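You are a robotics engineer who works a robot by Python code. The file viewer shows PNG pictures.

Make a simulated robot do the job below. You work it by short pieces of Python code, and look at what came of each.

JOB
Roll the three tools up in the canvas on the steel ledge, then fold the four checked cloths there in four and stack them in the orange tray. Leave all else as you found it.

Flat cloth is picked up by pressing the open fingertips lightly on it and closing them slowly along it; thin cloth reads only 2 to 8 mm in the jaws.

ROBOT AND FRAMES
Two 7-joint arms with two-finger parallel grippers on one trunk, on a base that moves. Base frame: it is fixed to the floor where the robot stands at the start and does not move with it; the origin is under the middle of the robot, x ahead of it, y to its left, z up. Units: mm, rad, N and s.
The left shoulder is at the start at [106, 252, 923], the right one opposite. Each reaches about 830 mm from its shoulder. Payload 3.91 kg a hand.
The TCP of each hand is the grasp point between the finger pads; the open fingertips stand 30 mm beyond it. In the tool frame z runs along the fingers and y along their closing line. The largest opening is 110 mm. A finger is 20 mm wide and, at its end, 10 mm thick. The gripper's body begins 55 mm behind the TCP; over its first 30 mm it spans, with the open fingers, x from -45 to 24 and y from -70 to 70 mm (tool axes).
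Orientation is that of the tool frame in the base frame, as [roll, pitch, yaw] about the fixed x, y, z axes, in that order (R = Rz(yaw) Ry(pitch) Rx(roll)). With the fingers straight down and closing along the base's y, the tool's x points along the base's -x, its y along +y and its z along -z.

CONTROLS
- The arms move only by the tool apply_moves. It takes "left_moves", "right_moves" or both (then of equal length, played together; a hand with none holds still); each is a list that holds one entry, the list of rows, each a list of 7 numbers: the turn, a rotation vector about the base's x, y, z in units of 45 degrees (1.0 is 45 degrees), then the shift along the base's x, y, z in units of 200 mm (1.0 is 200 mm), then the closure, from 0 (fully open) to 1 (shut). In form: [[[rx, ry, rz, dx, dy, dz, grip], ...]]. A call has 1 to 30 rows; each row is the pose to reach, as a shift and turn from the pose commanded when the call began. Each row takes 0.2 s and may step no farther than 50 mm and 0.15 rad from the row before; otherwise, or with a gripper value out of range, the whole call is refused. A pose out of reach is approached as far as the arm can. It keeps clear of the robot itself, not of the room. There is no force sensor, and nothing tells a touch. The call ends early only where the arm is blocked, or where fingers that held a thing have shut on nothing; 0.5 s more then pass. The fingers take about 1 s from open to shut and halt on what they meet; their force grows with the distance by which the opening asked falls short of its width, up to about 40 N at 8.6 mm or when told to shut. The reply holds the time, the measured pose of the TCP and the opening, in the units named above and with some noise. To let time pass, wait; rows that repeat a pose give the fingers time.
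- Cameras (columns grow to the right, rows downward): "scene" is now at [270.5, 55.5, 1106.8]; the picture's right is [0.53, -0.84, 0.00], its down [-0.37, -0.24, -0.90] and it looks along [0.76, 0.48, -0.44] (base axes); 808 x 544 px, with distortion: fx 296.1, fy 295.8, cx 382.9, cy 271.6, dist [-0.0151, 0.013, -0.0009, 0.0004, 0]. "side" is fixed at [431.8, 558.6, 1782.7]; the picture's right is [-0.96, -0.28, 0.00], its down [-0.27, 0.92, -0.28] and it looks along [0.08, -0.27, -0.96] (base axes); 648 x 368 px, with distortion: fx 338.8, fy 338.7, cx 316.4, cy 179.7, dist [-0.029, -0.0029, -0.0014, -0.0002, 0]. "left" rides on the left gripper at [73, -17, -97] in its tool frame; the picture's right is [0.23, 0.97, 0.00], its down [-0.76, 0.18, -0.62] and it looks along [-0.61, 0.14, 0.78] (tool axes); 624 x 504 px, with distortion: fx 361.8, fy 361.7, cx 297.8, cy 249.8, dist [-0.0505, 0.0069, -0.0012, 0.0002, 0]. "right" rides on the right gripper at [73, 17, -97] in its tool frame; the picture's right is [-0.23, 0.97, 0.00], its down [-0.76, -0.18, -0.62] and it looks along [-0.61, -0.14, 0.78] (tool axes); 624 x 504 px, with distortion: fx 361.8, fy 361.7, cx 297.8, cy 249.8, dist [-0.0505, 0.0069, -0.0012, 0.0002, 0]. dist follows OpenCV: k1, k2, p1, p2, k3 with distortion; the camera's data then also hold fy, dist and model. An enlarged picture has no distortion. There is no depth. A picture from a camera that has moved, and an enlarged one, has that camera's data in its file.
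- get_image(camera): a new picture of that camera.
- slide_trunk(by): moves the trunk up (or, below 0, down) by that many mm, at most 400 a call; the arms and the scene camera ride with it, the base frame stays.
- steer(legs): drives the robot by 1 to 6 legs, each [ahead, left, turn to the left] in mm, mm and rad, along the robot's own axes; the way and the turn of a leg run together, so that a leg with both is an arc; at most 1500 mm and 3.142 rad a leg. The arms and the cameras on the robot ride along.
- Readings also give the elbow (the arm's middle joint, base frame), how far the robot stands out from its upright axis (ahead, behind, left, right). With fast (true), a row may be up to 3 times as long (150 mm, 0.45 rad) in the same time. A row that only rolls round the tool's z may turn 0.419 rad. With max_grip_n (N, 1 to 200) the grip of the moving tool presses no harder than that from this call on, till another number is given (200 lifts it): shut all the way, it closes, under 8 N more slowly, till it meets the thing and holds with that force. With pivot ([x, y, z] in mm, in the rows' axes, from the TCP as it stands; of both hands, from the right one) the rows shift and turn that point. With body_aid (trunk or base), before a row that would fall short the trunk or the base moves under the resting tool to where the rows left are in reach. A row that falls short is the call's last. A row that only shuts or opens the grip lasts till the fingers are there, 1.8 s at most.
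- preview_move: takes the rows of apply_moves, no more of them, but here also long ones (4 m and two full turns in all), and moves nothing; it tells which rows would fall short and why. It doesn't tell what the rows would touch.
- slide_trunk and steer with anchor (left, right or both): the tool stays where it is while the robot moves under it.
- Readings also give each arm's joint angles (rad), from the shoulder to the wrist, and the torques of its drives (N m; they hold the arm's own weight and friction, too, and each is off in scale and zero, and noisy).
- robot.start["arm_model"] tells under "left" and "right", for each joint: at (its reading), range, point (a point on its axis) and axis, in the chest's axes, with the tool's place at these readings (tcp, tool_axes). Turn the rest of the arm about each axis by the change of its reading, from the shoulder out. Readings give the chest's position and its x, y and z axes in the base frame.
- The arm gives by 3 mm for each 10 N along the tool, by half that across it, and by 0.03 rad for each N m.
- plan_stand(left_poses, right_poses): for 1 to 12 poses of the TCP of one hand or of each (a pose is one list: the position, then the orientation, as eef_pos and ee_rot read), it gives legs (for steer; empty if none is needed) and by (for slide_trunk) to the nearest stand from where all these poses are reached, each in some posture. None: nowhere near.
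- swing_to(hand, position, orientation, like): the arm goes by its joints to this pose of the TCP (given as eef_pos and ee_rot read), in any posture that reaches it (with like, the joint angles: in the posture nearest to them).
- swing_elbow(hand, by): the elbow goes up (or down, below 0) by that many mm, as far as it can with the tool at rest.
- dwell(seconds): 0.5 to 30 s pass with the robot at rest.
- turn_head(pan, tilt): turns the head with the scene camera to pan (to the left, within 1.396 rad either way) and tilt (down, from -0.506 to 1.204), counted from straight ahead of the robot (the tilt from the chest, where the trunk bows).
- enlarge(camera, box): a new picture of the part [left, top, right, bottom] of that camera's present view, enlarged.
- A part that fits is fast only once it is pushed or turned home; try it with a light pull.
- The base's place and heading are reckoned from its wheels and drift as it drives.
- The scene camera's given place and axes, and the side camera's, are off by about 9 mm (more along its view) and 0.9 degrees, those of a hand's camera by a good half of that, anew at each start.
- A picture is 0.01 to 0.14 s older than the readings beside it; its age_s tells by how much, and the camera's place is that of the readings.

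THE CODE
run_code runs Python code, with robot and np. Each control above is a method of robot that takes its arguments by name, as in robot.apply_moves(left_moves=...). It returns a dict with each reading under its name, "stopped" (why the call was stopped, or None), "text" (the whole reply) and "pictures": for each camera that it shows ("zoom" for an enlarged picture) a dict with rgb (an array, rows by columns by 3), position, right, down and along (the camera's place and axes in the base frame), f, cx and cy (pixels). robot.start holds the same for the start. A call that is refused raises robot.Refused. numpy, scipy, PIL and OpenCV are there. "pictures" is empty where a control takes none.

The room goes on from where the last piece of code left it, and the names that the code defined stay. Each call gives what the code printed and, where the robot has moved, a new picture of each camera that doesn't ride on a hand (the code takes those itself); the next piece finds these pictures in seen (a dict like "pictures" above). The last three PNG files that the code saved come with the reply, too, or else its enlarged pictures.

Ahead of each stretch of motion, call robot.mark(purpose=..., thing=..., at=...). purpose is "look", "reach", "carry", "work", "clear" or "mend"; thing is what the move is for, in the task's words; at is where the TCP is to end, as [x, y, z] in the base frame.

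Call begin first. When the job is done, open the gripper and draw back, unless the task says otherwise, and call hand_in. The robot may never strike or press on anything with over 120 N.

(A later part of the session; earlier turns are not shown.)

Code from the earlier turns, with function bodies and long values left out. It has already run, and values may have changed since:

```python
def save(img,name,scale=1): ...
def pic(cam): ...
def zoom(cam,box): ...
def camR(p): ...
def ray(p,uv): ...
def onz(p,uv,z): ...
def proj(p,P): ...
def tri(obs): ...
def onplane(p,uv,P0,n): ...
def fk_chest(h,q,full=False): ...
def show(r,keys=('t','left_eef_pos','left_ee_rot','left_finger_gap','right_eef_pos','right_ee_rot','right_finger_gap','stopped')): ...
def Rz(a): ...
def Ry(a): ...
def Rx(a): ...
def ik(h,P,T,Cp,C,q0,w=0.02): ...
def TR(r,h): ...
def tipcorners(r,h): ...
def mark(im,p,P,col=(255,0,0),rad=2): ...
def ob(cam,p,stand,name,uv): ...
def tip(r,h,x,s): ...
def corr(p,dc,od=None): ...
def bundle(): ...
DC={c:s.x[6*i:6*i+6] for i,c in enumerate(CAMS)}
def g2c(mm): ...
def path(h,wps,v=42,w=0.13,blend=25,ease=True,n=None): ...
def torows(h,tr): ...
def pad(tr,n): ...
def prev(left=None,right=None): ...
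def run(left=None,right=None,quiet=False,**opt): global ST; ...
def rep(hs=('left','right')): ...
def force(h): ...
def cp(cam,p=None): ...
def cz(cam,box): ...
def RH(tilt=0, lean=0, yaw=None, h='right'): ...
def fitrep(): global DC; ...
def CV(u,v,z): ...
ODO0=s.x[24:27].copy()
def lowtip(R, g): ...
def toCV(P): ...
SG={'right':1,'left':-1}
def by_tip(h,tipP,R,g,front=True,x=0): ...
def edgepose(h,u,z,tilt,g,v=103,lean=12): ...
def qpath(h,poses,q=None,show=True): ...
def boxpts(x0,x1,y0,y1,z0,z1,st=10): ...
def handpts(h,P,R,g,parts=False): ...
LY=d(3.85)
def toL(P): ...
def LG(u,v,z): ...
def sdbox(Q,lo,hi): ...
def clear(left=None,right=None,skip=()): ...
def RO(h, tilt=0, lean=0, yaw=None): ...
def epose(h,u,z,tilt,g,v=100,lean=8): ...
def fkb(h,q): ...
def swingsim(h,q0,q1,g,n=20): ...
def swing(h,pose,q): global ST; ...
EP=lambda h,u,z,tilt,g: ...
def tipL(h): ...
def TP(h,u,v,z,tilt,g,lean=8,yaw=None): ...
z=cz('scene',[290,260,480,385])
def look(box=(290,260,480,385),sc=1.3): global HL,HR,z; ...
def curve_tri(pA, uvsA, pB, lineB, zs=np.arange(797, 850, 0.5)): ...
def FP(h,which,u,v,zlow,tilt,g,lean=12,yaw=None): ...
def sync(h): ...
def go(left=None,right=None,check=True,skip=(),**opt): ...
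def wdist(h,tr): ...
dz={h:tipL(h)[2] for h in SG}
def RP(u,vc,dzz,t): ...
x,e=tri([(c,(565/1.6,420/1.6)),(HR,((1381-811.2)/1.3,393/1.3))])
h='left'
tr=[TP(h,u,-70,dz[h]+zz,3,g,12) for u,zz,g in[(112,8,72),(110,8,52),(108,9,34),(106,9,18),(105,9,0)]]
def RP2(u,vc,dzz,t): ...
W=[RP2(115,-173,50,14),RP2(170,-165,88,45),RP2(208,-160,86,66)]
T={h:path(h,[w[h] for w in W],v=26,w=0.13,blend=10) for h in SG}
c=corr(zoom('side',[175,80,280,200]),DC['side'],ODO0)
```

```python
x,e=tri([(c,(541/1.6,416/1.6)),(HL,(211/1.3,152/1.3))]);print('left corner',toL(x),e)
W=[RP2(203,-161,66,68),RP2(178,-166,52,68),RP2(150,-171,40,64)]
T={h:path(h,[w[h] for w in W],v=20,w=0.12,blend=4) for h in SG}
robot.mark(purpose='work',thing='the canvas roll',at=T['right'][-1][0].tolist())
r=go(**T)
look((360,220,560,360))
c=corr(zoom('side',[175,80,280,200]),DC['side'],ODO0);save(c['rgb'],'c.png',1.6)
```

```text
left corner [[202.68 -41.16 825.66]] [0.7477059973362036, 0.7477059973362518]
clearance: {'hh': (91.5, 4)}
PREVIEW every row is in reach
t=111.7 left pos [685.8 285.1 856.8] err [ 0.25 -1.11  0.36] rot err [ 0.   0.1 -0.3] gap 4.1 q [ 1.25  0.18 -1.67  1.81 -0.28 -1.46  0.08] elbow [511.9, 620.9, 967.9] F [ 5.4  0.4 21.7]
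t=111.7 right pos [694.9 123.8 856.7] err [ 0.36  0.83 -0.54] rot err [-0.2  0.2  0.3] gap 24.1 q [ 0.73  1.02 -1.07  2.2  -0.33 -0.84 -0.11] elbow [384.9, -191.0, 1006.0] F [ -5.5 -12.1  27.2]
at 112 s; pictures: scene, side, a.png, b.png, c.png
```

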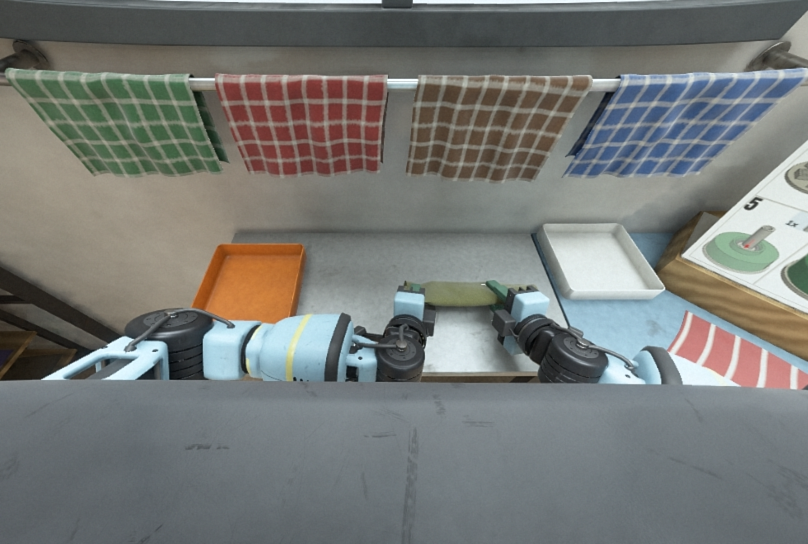

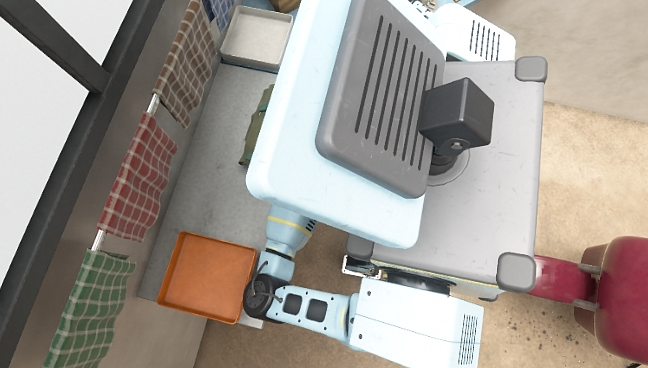

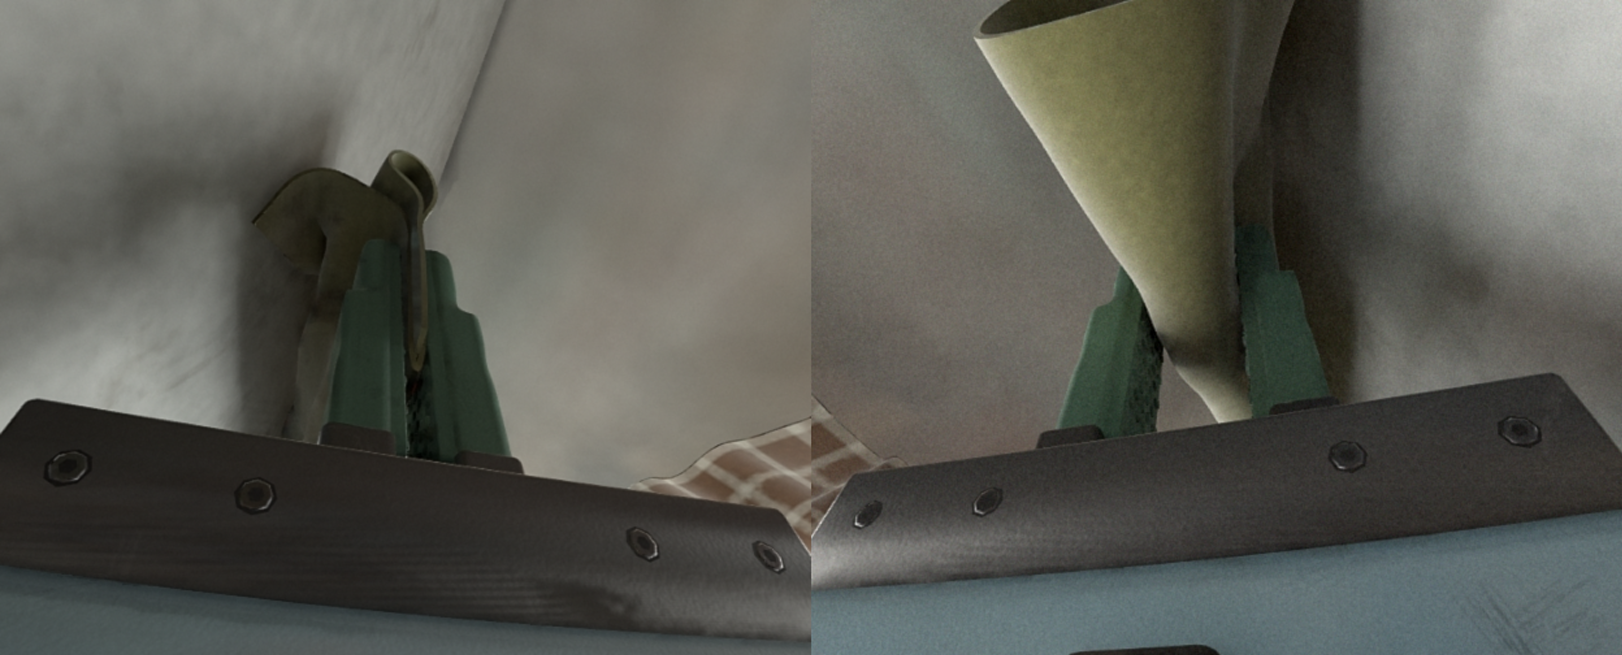

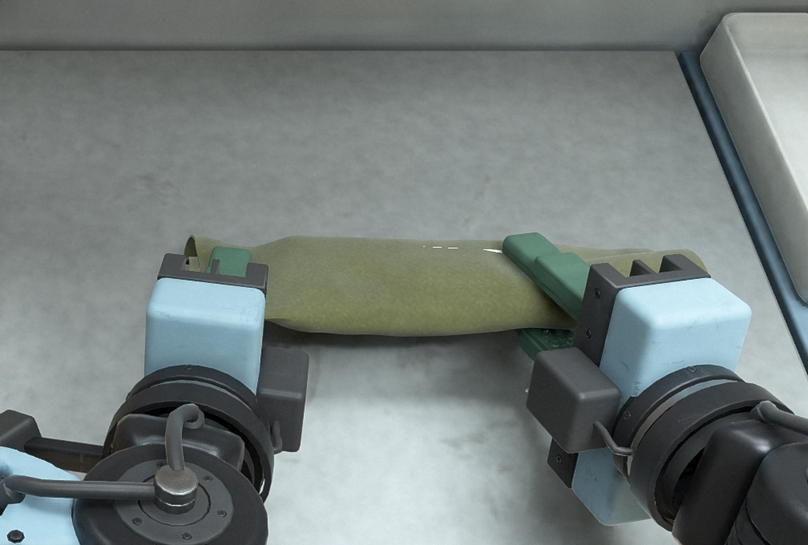

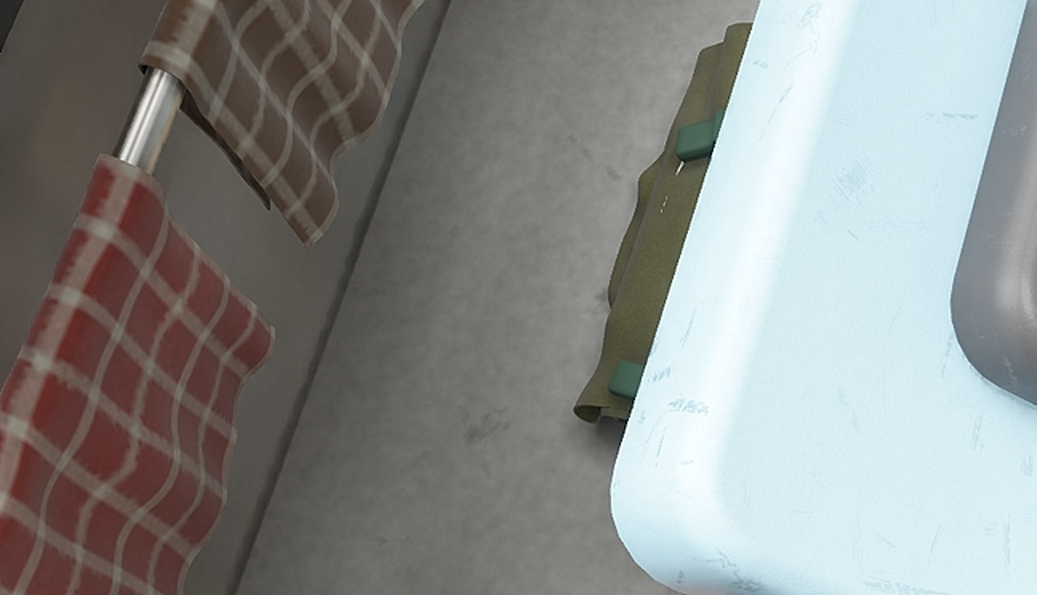

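```python
print(toL(onz(HL,(252/1.3,222/1.3),799)))
W=[RP2(132,-175,28,56),RP2(116,-179,18,42),RP2(106,-181,11,28),RP2(103,-181,8,22)]
T={h:path(h,[w[h] for w in W],v=13,w=0.11,blend=3) for h in SG}
robot.mark(purpose='work',thing='the canvas roll',at=T['right'][-1][0].tolist())
r=go(**T)
look((360,240,560,380))
```

```text
[[137.51 -64.79 799.  ]]
clearance: {('right', 'fing', 'ledge'): (9.7, 8), ('left', 'fing', 'ledge'): (8.9, 8), 'hh': (91.5, 8)}
PREVIEW every row is in reach
t=114.0 left pos [655.  273.  839.3] err [ 0.32 -1.11  0.51] rot err [-0.4  0.1 -0.2] gap 4.1 q [ 1.24  0.14 -1.38  1.76  0.54 -1.5  -0.13] elbow [517.9, 608.8, 973.9] F [ 8.2 -0.9 21.3]
t=114.0 right pos [663.8 111.8 840.5] err [0.14 0.93 0.91] rot err [0.2 0.1 0.1] gap 24.1 q [ 1.09  1.06 -1.16  2.17  0.82 -1.12 -0.52] elbow [435.9, -192.9, 1050.9] F [-1.9 -9.5 26.9]
at 114 s; pictures: scene, side, a.png, b.png
```

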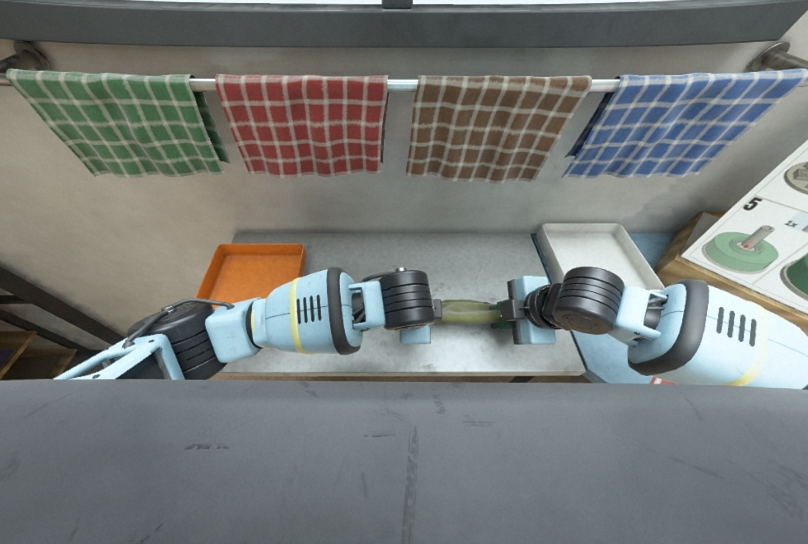

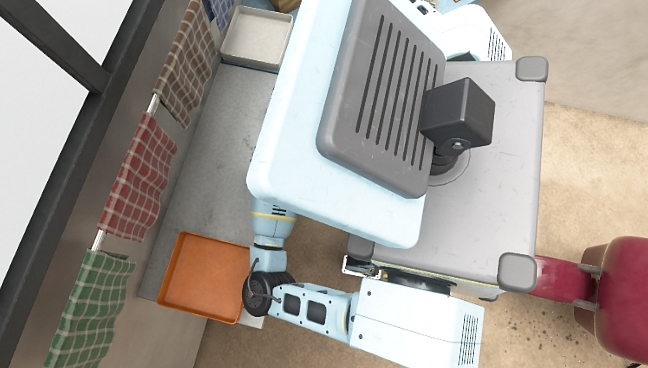

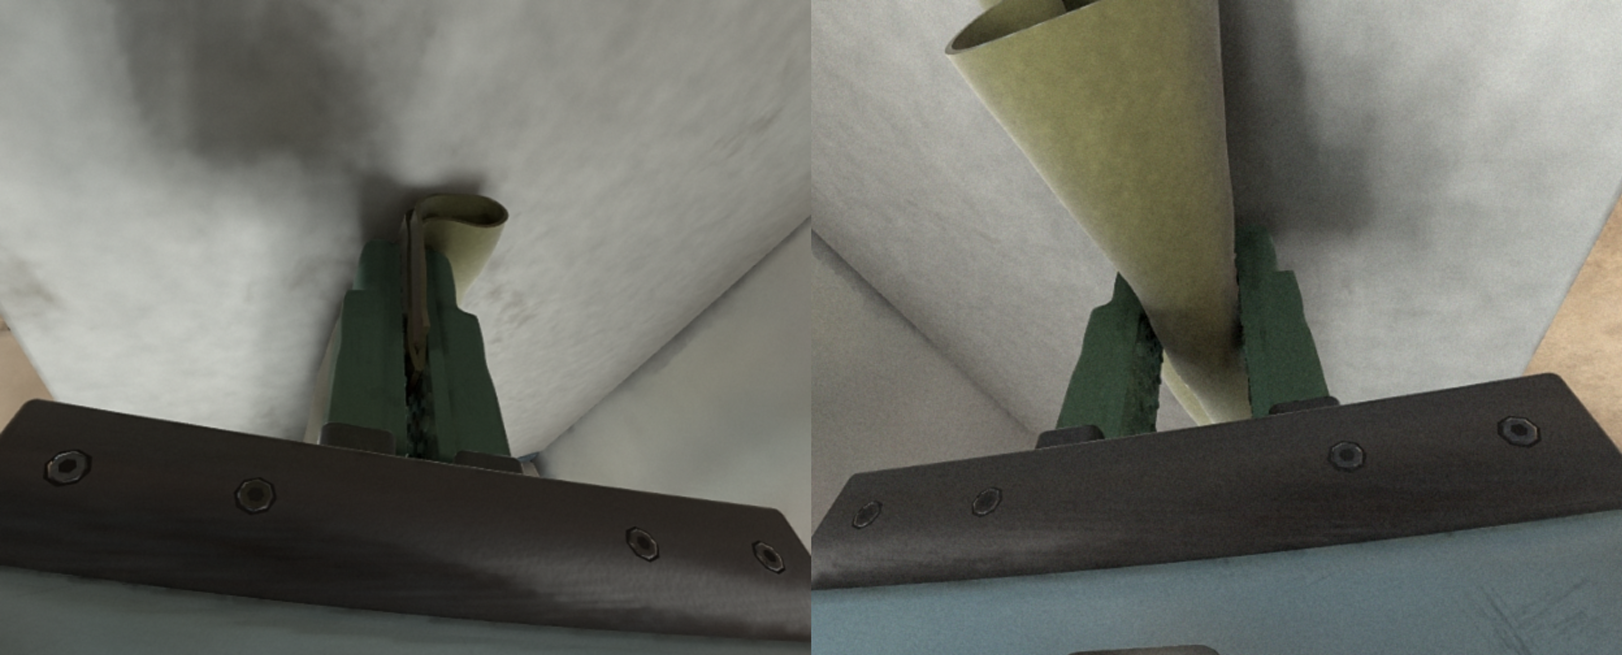

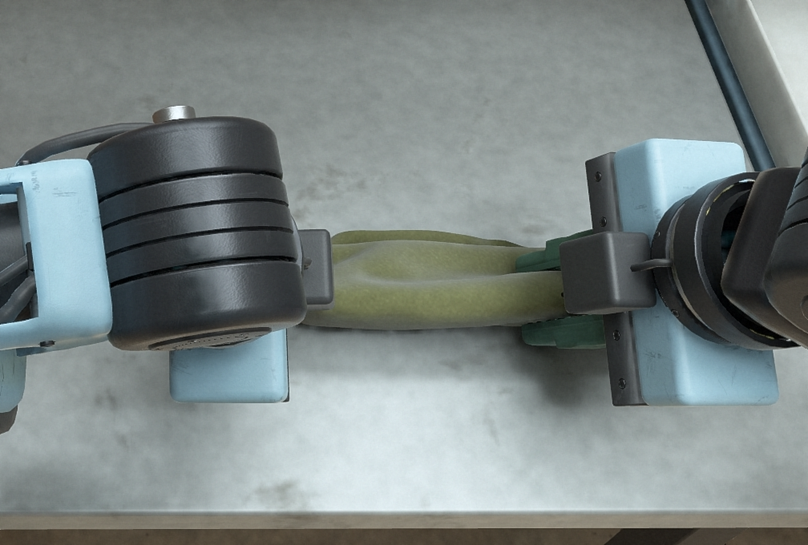

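```python
T={'right':[FP('right','rear',u,-227,zz,t,g) for u,zz,t,g in[(90,3,21,30),(86,3,19,38),(81,3,16,48),(76,4,14,60),(74,14,13,68),(72,40,14,72),(72,66,18,72),(74,80,22,72)]],
   'left':[FP('left','rear',u,-76,zz,t,g) for u,zz,t,g in[(98,8,21,16),(91,8,19,32),(83,8,16,48),(77,9,14,62),(74,18,13,72),(72,42,14,74),(72,68,18,74),(74,82,22,74)]]}
for i,dv in zip((5,6,7),(4,16,30)):
    T['left'][i]=(T['left'][i][0]+[0,dv,0],)+T['left'][i][1:]
robot.mark(purpose='clear',thing='the canvas roll',at=T['right'][-1][0].tolist())
r=go(**T,max_grip_n=200)
look((360,240,560,380))
c=corr(zoom('side',[195,60,300,180]),DC['side'],ODO0);save(c['rgb'],'c.png',1.6)
```

```text
clearance: {('right', 'fing', 'ledge'): (4.3, 0), ('left', 'fing', 'ledge'): (7.5, 0), 'hh': (91.5, 0)}
PREVIEW every row is in reach
t=116.5 left pos [658.1 303.7 925.1] err [ 0.12 -0.63 -0.14] rot err [-0.4  0.1 -0.2] gap 74.8 q [ 1.37  0.2  -1.26  1.94  0.7  -1.67 -0.12] elbow [541.0, 633.1, 1009.9] F [11.2 -2.2 22.5]
t=116.5 right pos [668.1 111.3 925.1] err [0.07 0.14 0.43] rot err [ 0.2  0.3 -0. ] gap 72.5 q [ 1.24  1.09 -1.06  2.27  1.02 -1.29 -0.52] elbow [446.9, -200.0, 1080.1] F [-1.5 -8.4 28. ]
at 117 s; pictures: scene, side, a.png, b.png, c.png
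```

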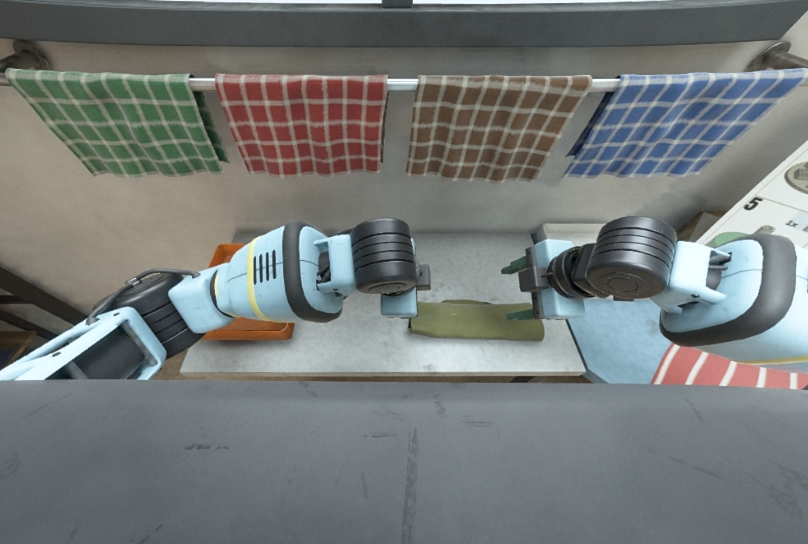

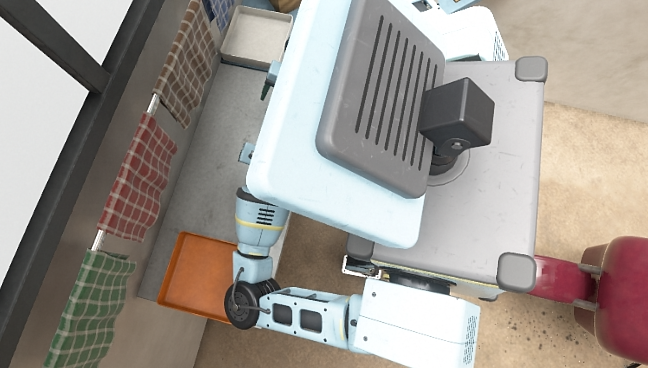

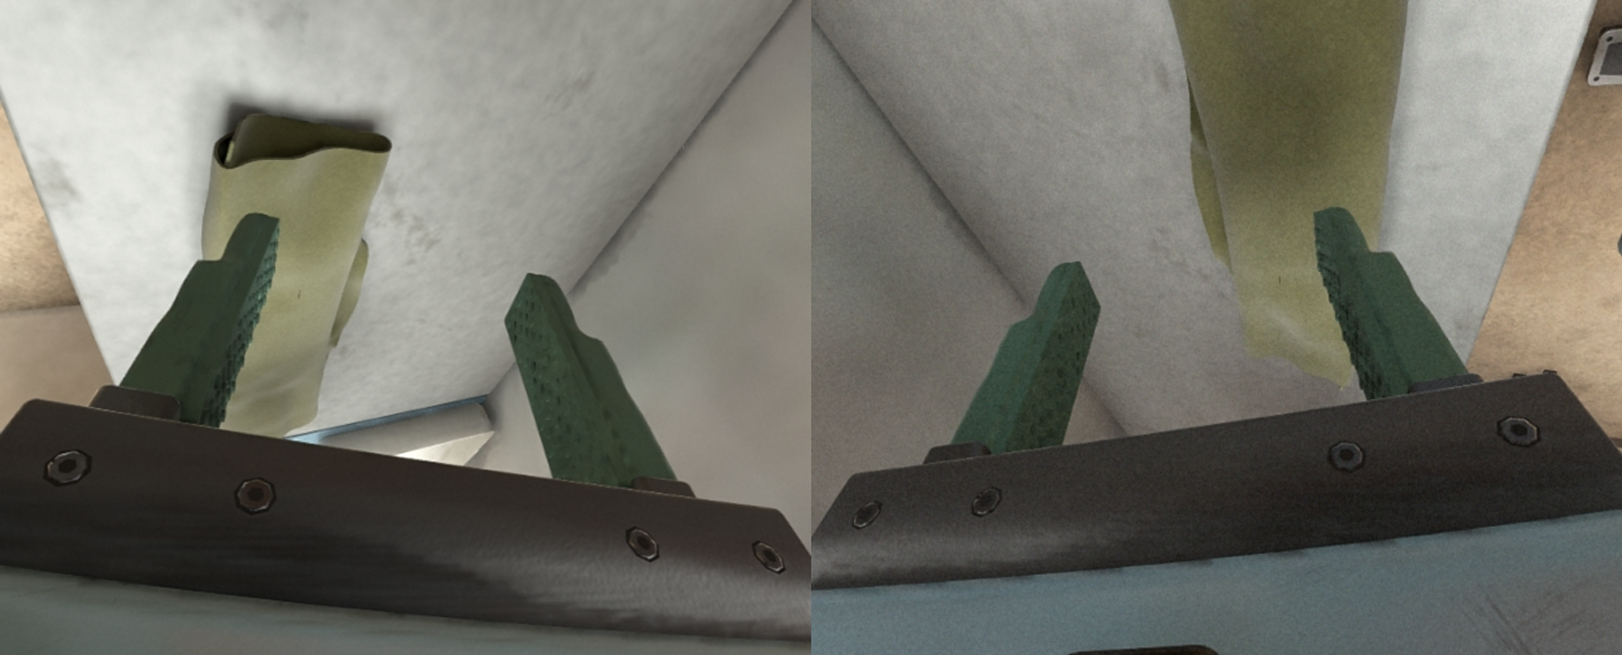

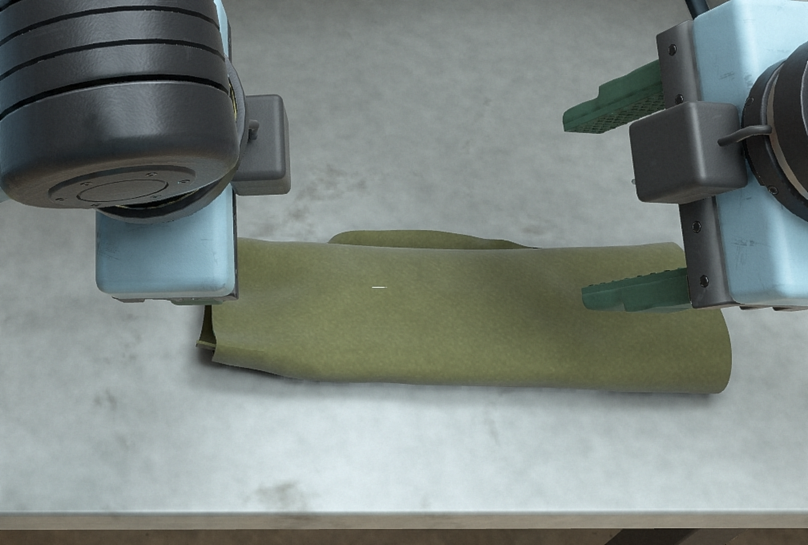

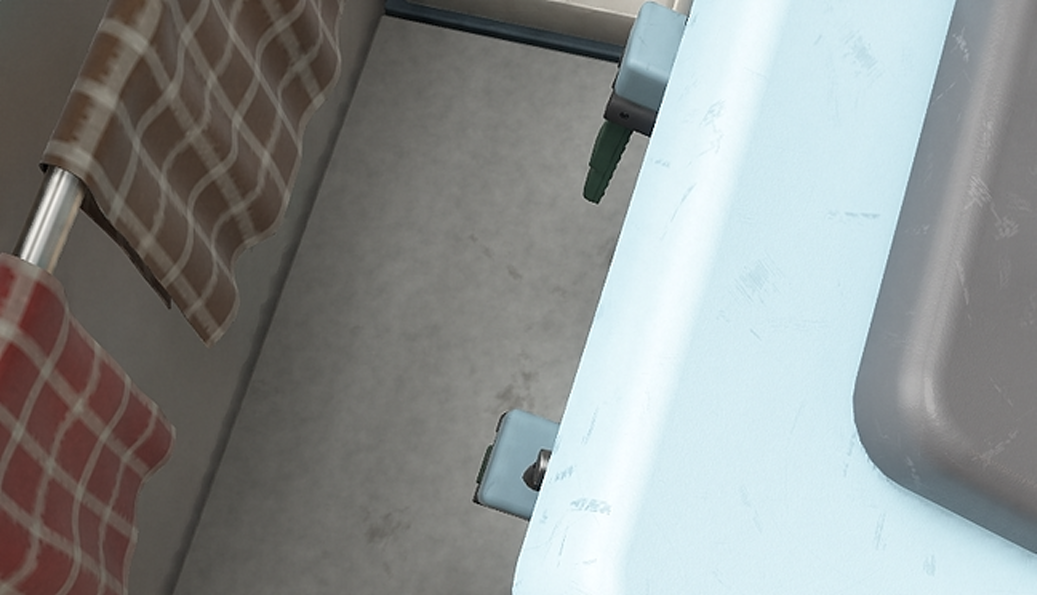

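```python
a=cz('left',[150,70,320,200]);save(a['rgb'],'a.png',1.6)
b=cz('left',[140,130,320,350]);save(b['rgb'],'b.png',1.6)
print(toL(onz(z,[(215,360),(310,379),(722,392),(240,240),(450,249),(675,243)],812)),toL(onz(z,[(345,232),(440,231),(530,247)],802)))
```

```text
[[  71.    -56.64  812.  ]
 [  60.53 -103.82  812.  ]
 [  52.92 -309.23  812.  ]
 [ 141.52  -74.66  812.  ]
 [ 135.55 -188.21  812.  ]
 [ 138.95 -311.62  812.  ]] [[ 152.44 -135.1   802.  ]
 [ 152.94 -188.28  802.  ]
 [ 142.51 -236.29  802.  ]]
at 117 s; pictures: a.png, b.png
```

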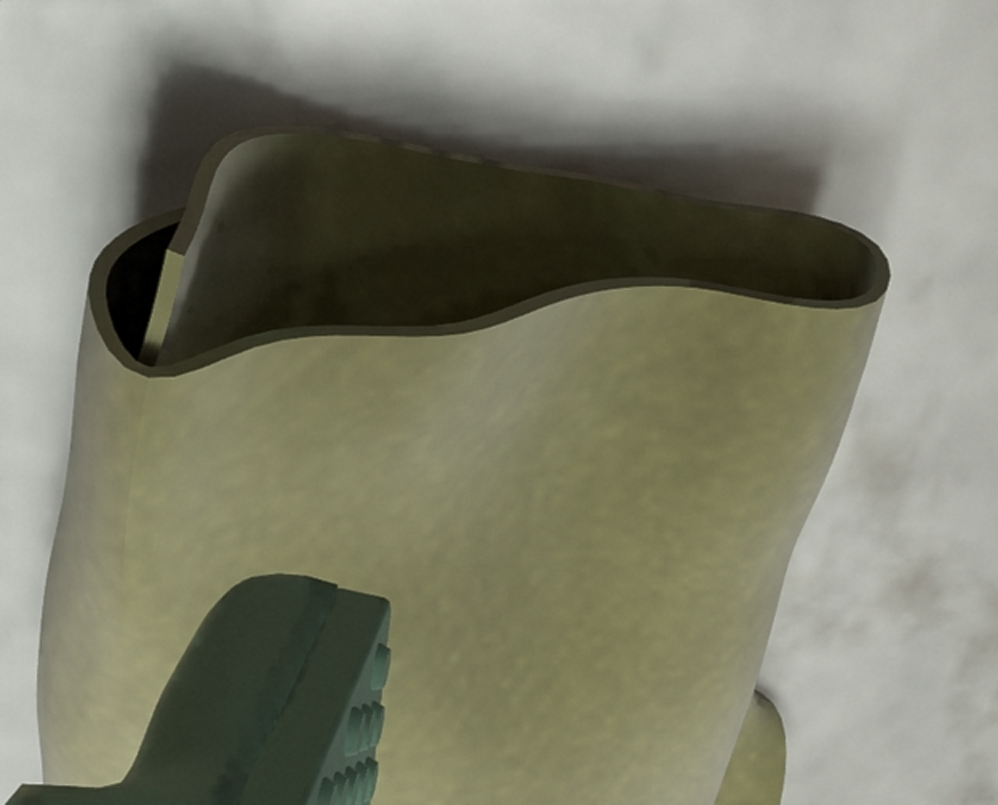

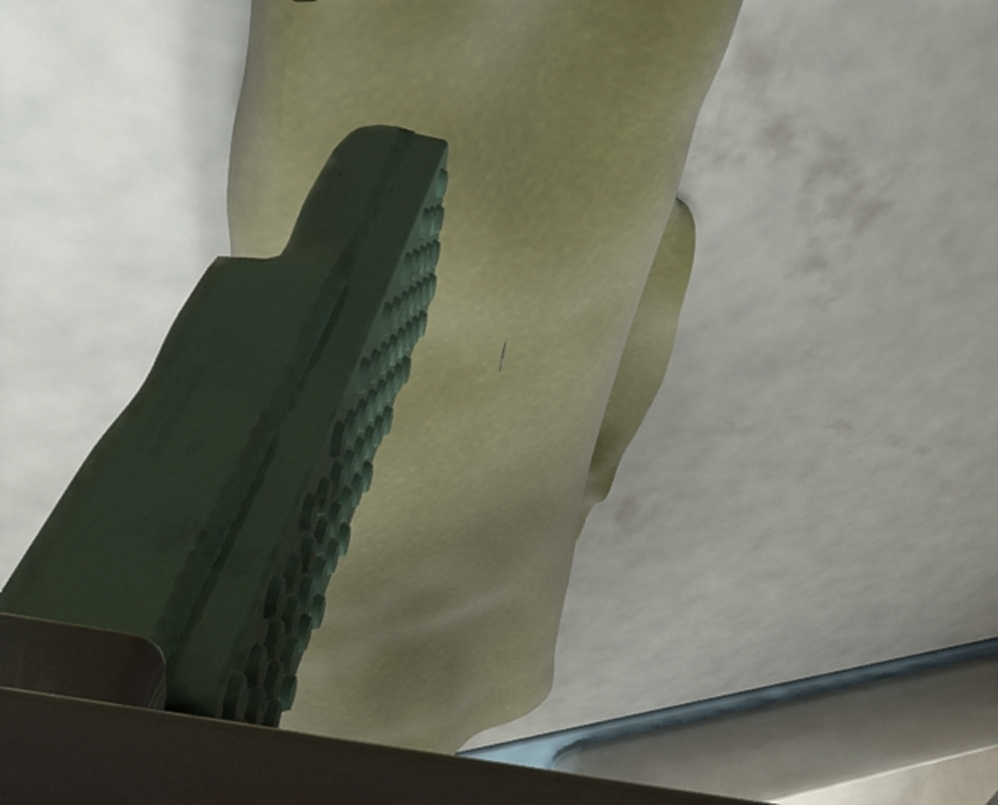

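```python
nv=Rz(LY)@np.array([0,1,0])
def onv(p,uv,v): return toL(onplane(p,uv,LG(0,v,0),nv))
bot=toL(onz(a,np.array([(300,131),(500,165),(780,210)])/1.6,803));print('bottom layer at z=803',bot)
tr_=np.array([(175,252),(195,195),(215,150),(260,130),(500,165),(790,210),(860,235),(885,270),(850,303),(650,283),(470,328),(300,330),(160,375),(115,345),(95,295),(130,230),(185,210)])/1.6
for v in(-52,-58,-62):
    Q=onv(a,tr_,v);print(v,np.linalg.norm(np.diff(Q,axis=0),axis=1).sum(),Q[:,[0,2]].round(0).tolist())
x,e=tri([(z,(379,287)),(HL,(299/1.3,294/1.3)),(HR,((1280-811.2)/1.3,282/1.3))]);print('hex ridge',toL(x),e)
x,e=tri([(z,(197,343)),(a,(175/1.6,252/1.6))]);print('inner corner',toL(x),e)
```

```text
bottom layer at z=803 [[ 84.93 -50.98 803.  ]
 [103.29 -53.37 803.  ]
 [132.05 -56.86 803.  ]]
-52 184.23623101412136 [[72.0, 821.0], [75.0, 812.0], [77.0, 805.0], [82.0, 801.0], [103.0, 805.0], [129.0, 811.0], [135.0, 815.0], [136.0, 821.0], [131.0, 826.0], [112.0, 824.0], [94.0, 831.0], [80.0, 831.0], [68.0, 837.0], [65.0, 834.0], [65.0, 827.0], [69.0, 818.0], [73.0, 814.0]]
-58 194.91101802171434 [[73.0, 811.0], [76.0, 802.0], [79.0, 795.0], [84.0, 791.0], [106.0, 795.0], [134.0, 801.0], [140.0, 805.0], [141.0, 811.0], [135.0, 817.0], [116.0, 814.0], [97.0, 822.0], [82.0, 822.0], [69.0, 829.0], [66.0, 825.0], [66.0, 818.0], [70.0, 808.0], [75.0, 805.0]]
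-62 202.02754269344342 [[74.0, 805.0], [77.0, 796.0], [80.0, 788.0], [85.0, 784.0], [108.0, 788.0], [137.0, 794.0], [144.0, 799.0], [144.0, 805.0], [138.0, 811.0], [118.0, 808.0], [98.0, 816.0], [83.0, 817.0], [70.0, 823.0], [67.0, 819.0], [66.0, 812.0], [70.0, 802.0], [76.0, 798.0]]
hex ridge [[ 106.04 -142.14  823.38]] [0.9479247648935626, 1.7129750556532621, 1.3602040839200125]
inner corner [[ 70.89 -45.93 830.87]] [0.5249762460451363, 0.5249762460451087]
at 117 s; pictures: none, as the robot has not moved
```

```python
h='right'
tr=path(h,[FP(h,'front',150,-196,48,2,4,6),FP(h,'front',147,-190,22,-3,3,4),FP(h,'front',145,-190,8,-4,3,4)],v=26,w=0.13,blend=8)
robot.mark(purpose='mend',thing='the loose end of the canvas roll',at=tr[-1][0].tolist())
r=go(right=tr)
look((380,250,570,370))
```

```text
clearance: {('right', 'fing', 'ledge'): (9.3, 5), 'hh': (83.2, 3)}
PREVIEW every row is in reach
t=118.2 right pos [714.3 156.9 839.7] err [-0.06  1.38  2.05] rot err [-0.2 -0.  -0.1] gap 3.2 q [ 1.36  0.67 -1.22  1.68  1.22 -1.57 -0.65] elbow [535.8, -95.9, 1038.1] F [ 6.3 -2.4 25.1]
at 118 s; pictures: scene, side, a.png, b.png
```

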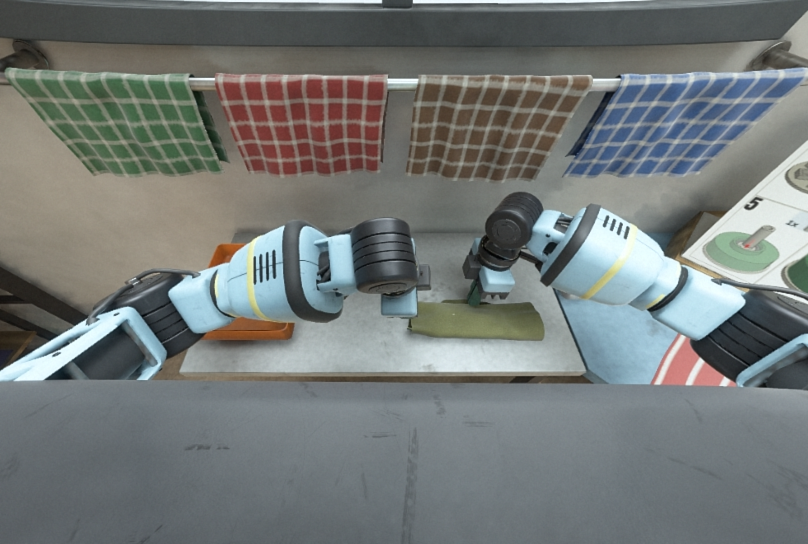

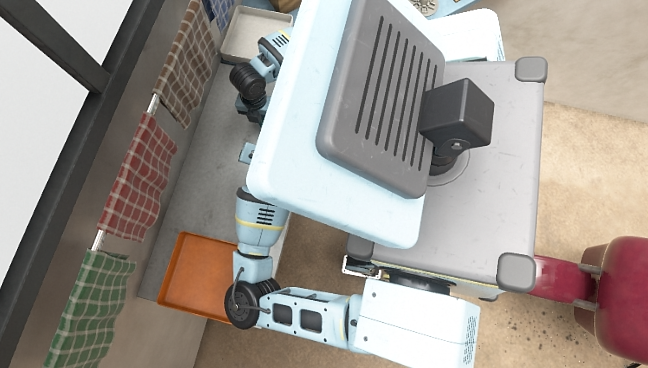

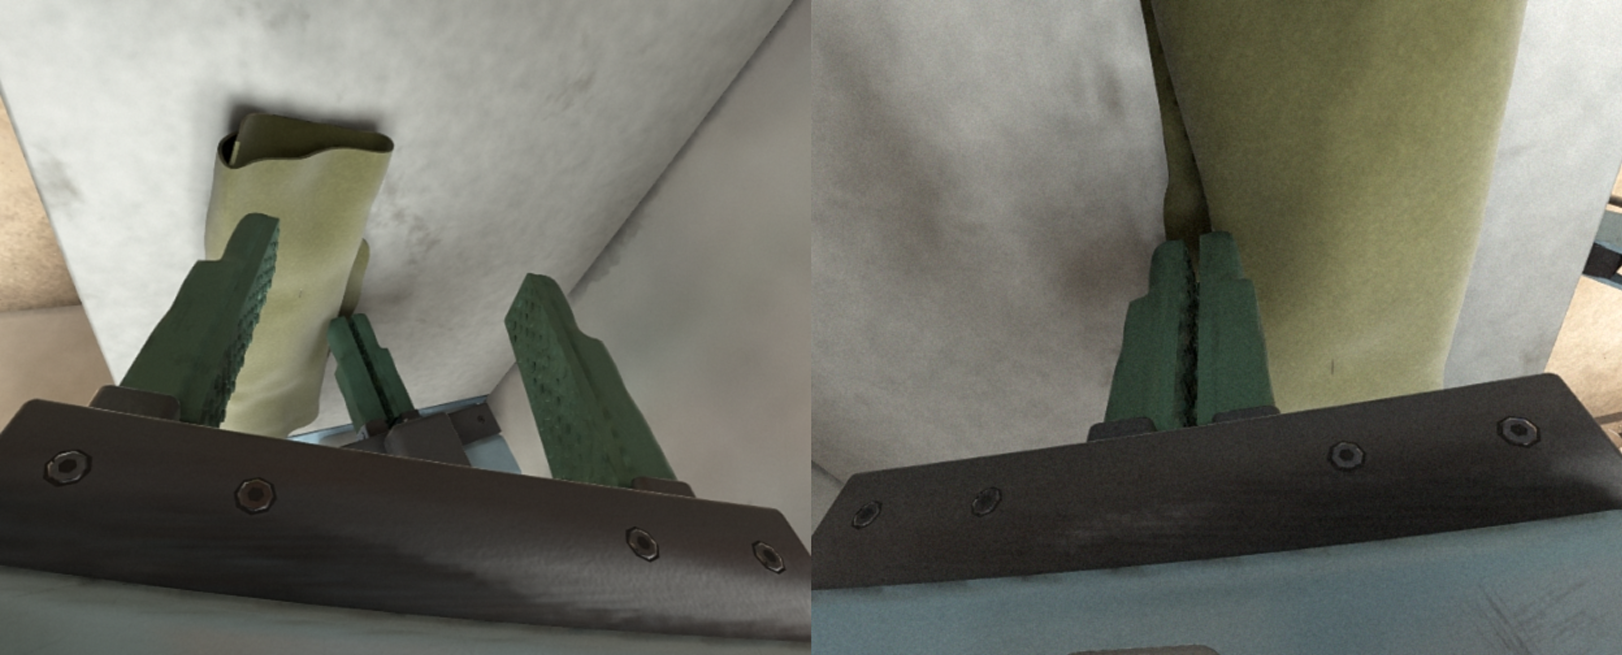

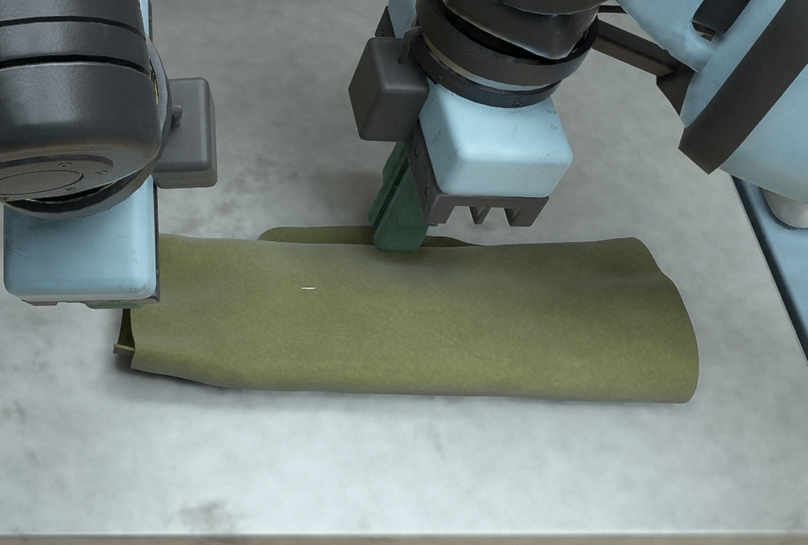

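```python
print('tail edge',toL(onz(HR,(np.array([(1164,215),(1167,190),(1158,100)])-[811.2,0])/1.3,802)),'U',toL(onz(HR,(np.array([(1207,205),(1180,110)])-[811.2,0])/1.3,810)))
tr=[FP(h,'front',u,-190,zz,t,3,4) for u,zz,t in[(151,12,-4),(153,7,-4),(152,4.5,-4),(148,5,-5),(144,8,-6),(140,10,-7)]]
r=go(right=tr)
look((380,250,570,370))
```

```text
tail edge [[ 150.7  -206.31  802.  ]
 [ 147.56 -213.98  802.  ]
 [ 142.94 -239.06  802.  ]] U [[ 136.92 -210.13  810.  ]
 [ 137.74 -237.49  810.  ]]
clearance: {('right', 'fing', 'ledge'): (5.8, 2), 'hh': (86.8, 5)}
PREVIEW every row is in reach
t=120.1 right pos [711.  155.9 840.2] err [0.06 0.61 0.1 ] rot err [ 0.2  0.3 -0. ] gap 3.2 q [ 1.36  0.66 -1.21  1.65  1.26 -1.6  -0.67] elbow [537.9, -93.1, 1036.9] F [ 8.5 -3.1 30.3]
at 121 s; pictures: scene, side, a.png, b.png
```

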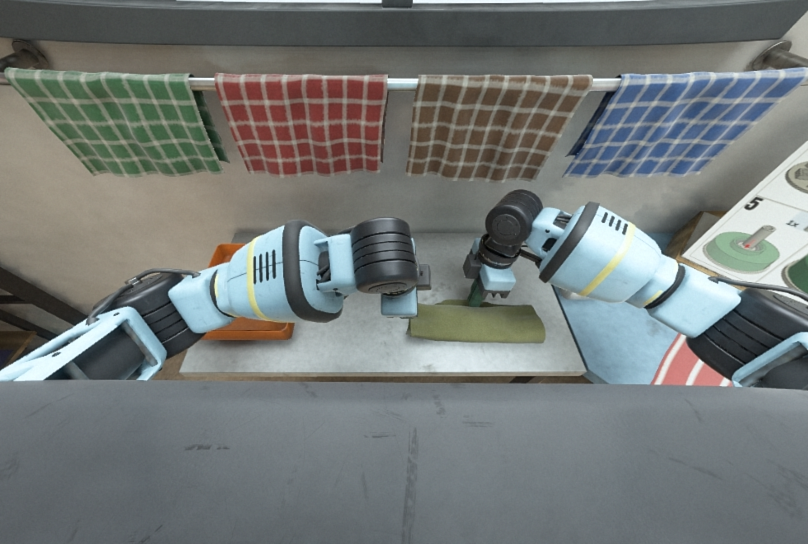

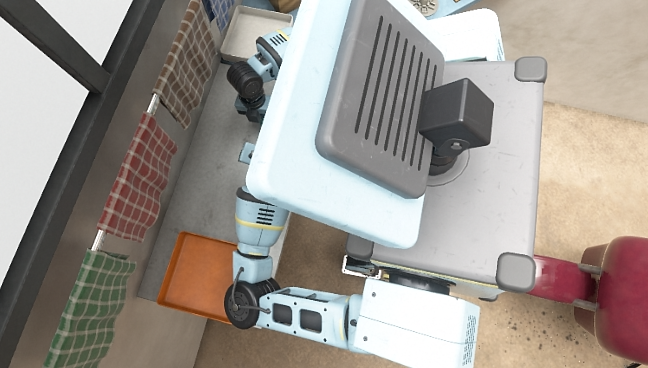

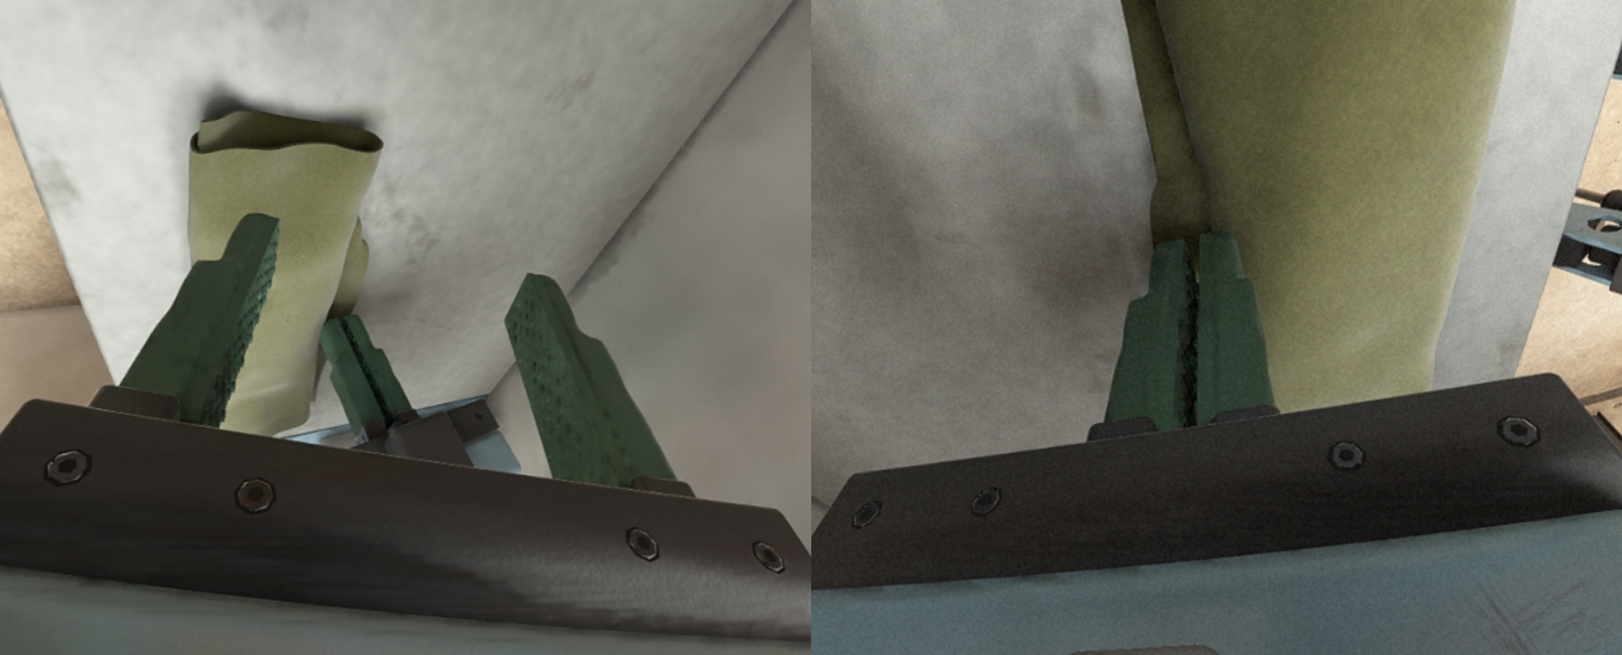

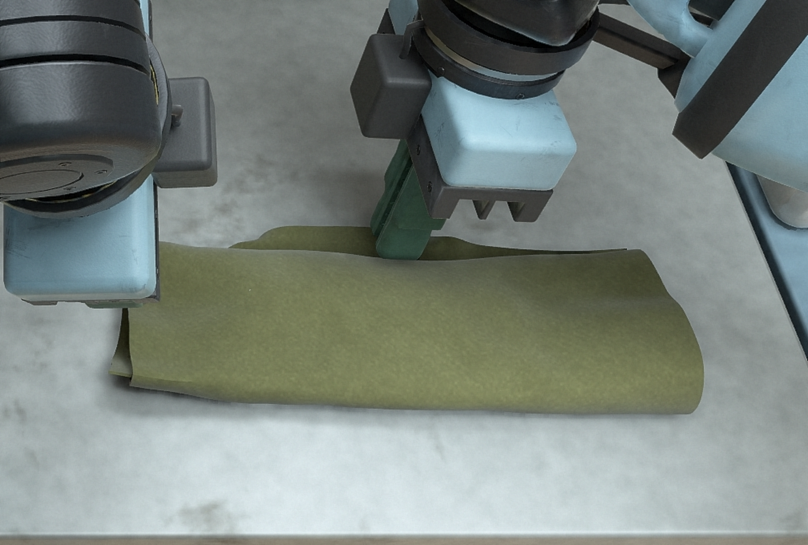

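```python
tr=[FP(h,'front',u,-190,zz,t,3,4) for u,zz,t in[(143,7,-8),(142,2,-9),(142,-0.7,-10)]]
r=go(right=tr)
look((380,250,570,370))
```

```text
clearance: {('right', 'fing', 'ledge'): (0.6, 2), 'hh': (89.1, 0)}
PREVIEW every row is in reach
t=126.3 right pos [714.9 156.4 831. ] err [0.41 0.87 1.24] rot err [ 0.2 -0.  -0.1] gap 3.2 q [ 1.36  0.63 -1.21  1.58  1.29 -1.62 -0.7 ] elbow [542.1, -83.9, 1033.9] F [ 4.4 -5.  31. ]
at 128 s; pictures: scene, side, a.png, b.png
```

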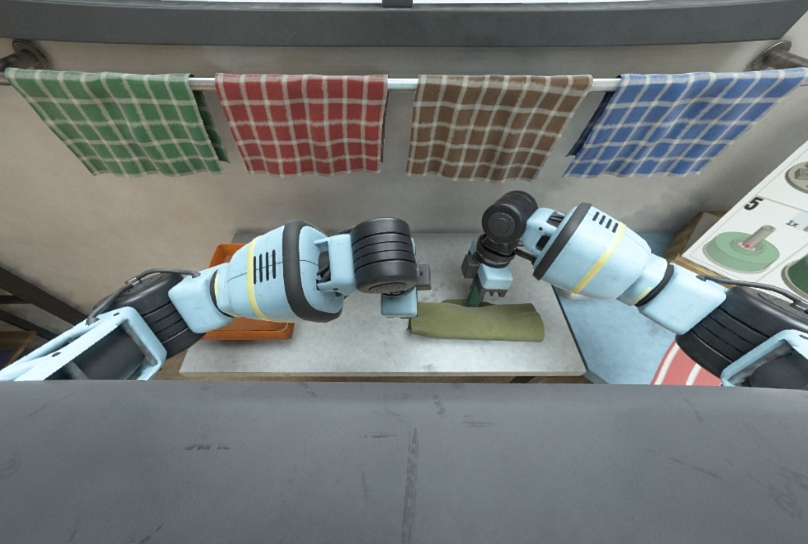

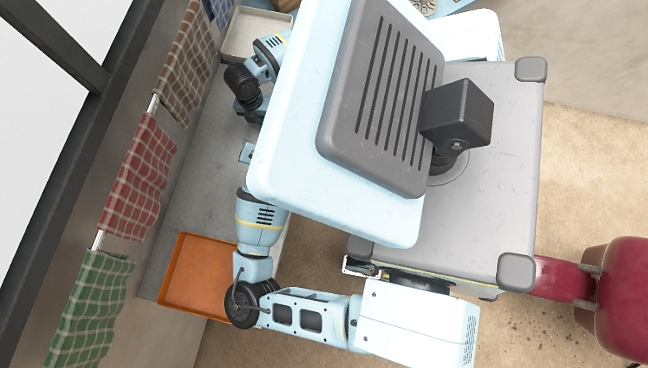

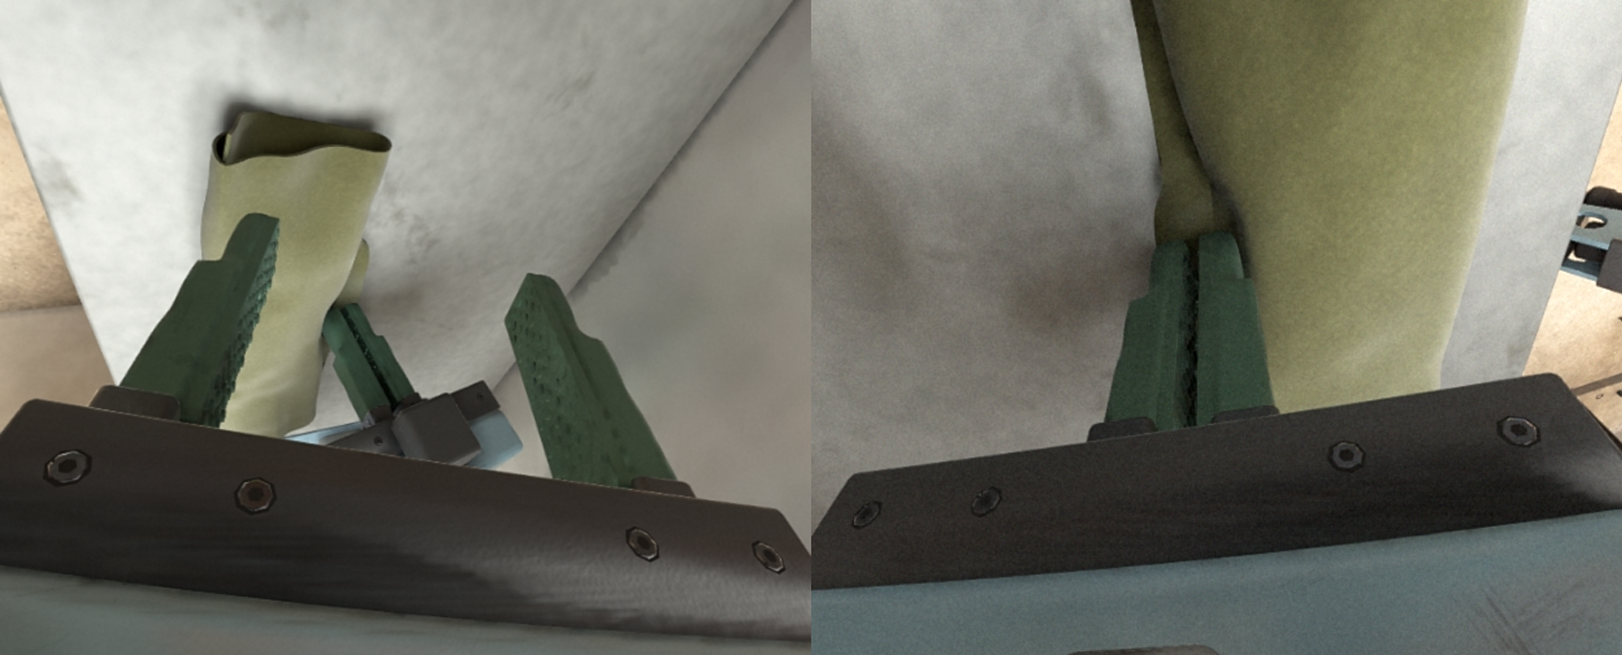

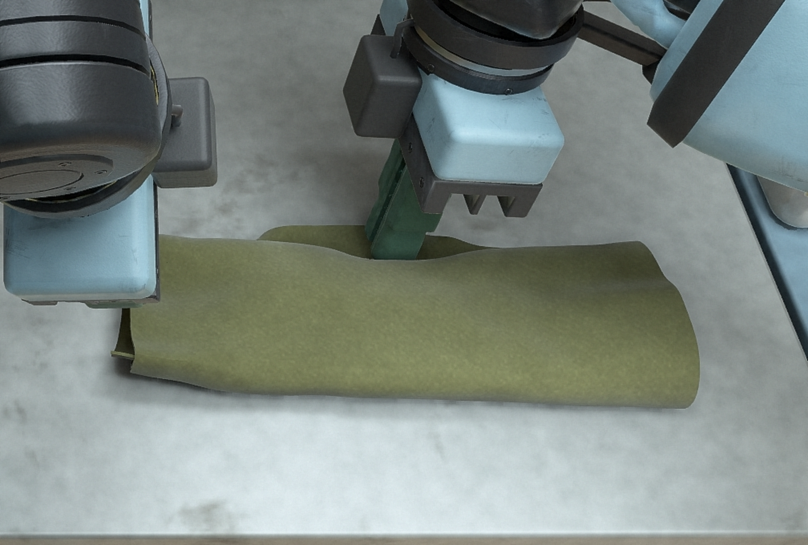

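```python
seq=[(142,-2.6,-10,3),(145,-2.6,-12,11),(151,-2.6,-12,19),(158,-2.6,-11,27),(165,-2.6,-10,35),(171,-2.6,-9,42),(173,-2.6,-9,44)]
tr=[FP(h,'front',u,-190,zz,t,g,4) for u,zz,t,g in seq]
r=go(right=tr)
look((380,250,570,370))
```

```text
clearance: {('right', 'fing', 'ledge'): (-1.3, 0), ('right', 'wrist', 'hang'): (19.7, 2), 'hh': (91.6, 6)}
PREVIEW every row is in reach
t=133.0 right pos [723.9 157.4 832.5] err [-0.8   1.19  1.55] rot err [-0.3  0.2 -0.2] gap 41.8 q [ 1.37  0.61 -1.21  1.55  1.27 -1.62 -0.72] elbow [545.9, -79.1, 1035.1] F [ 8.4 -3.  28.6]
at 134 s; pictures: scene, side, a.png, b.png
```

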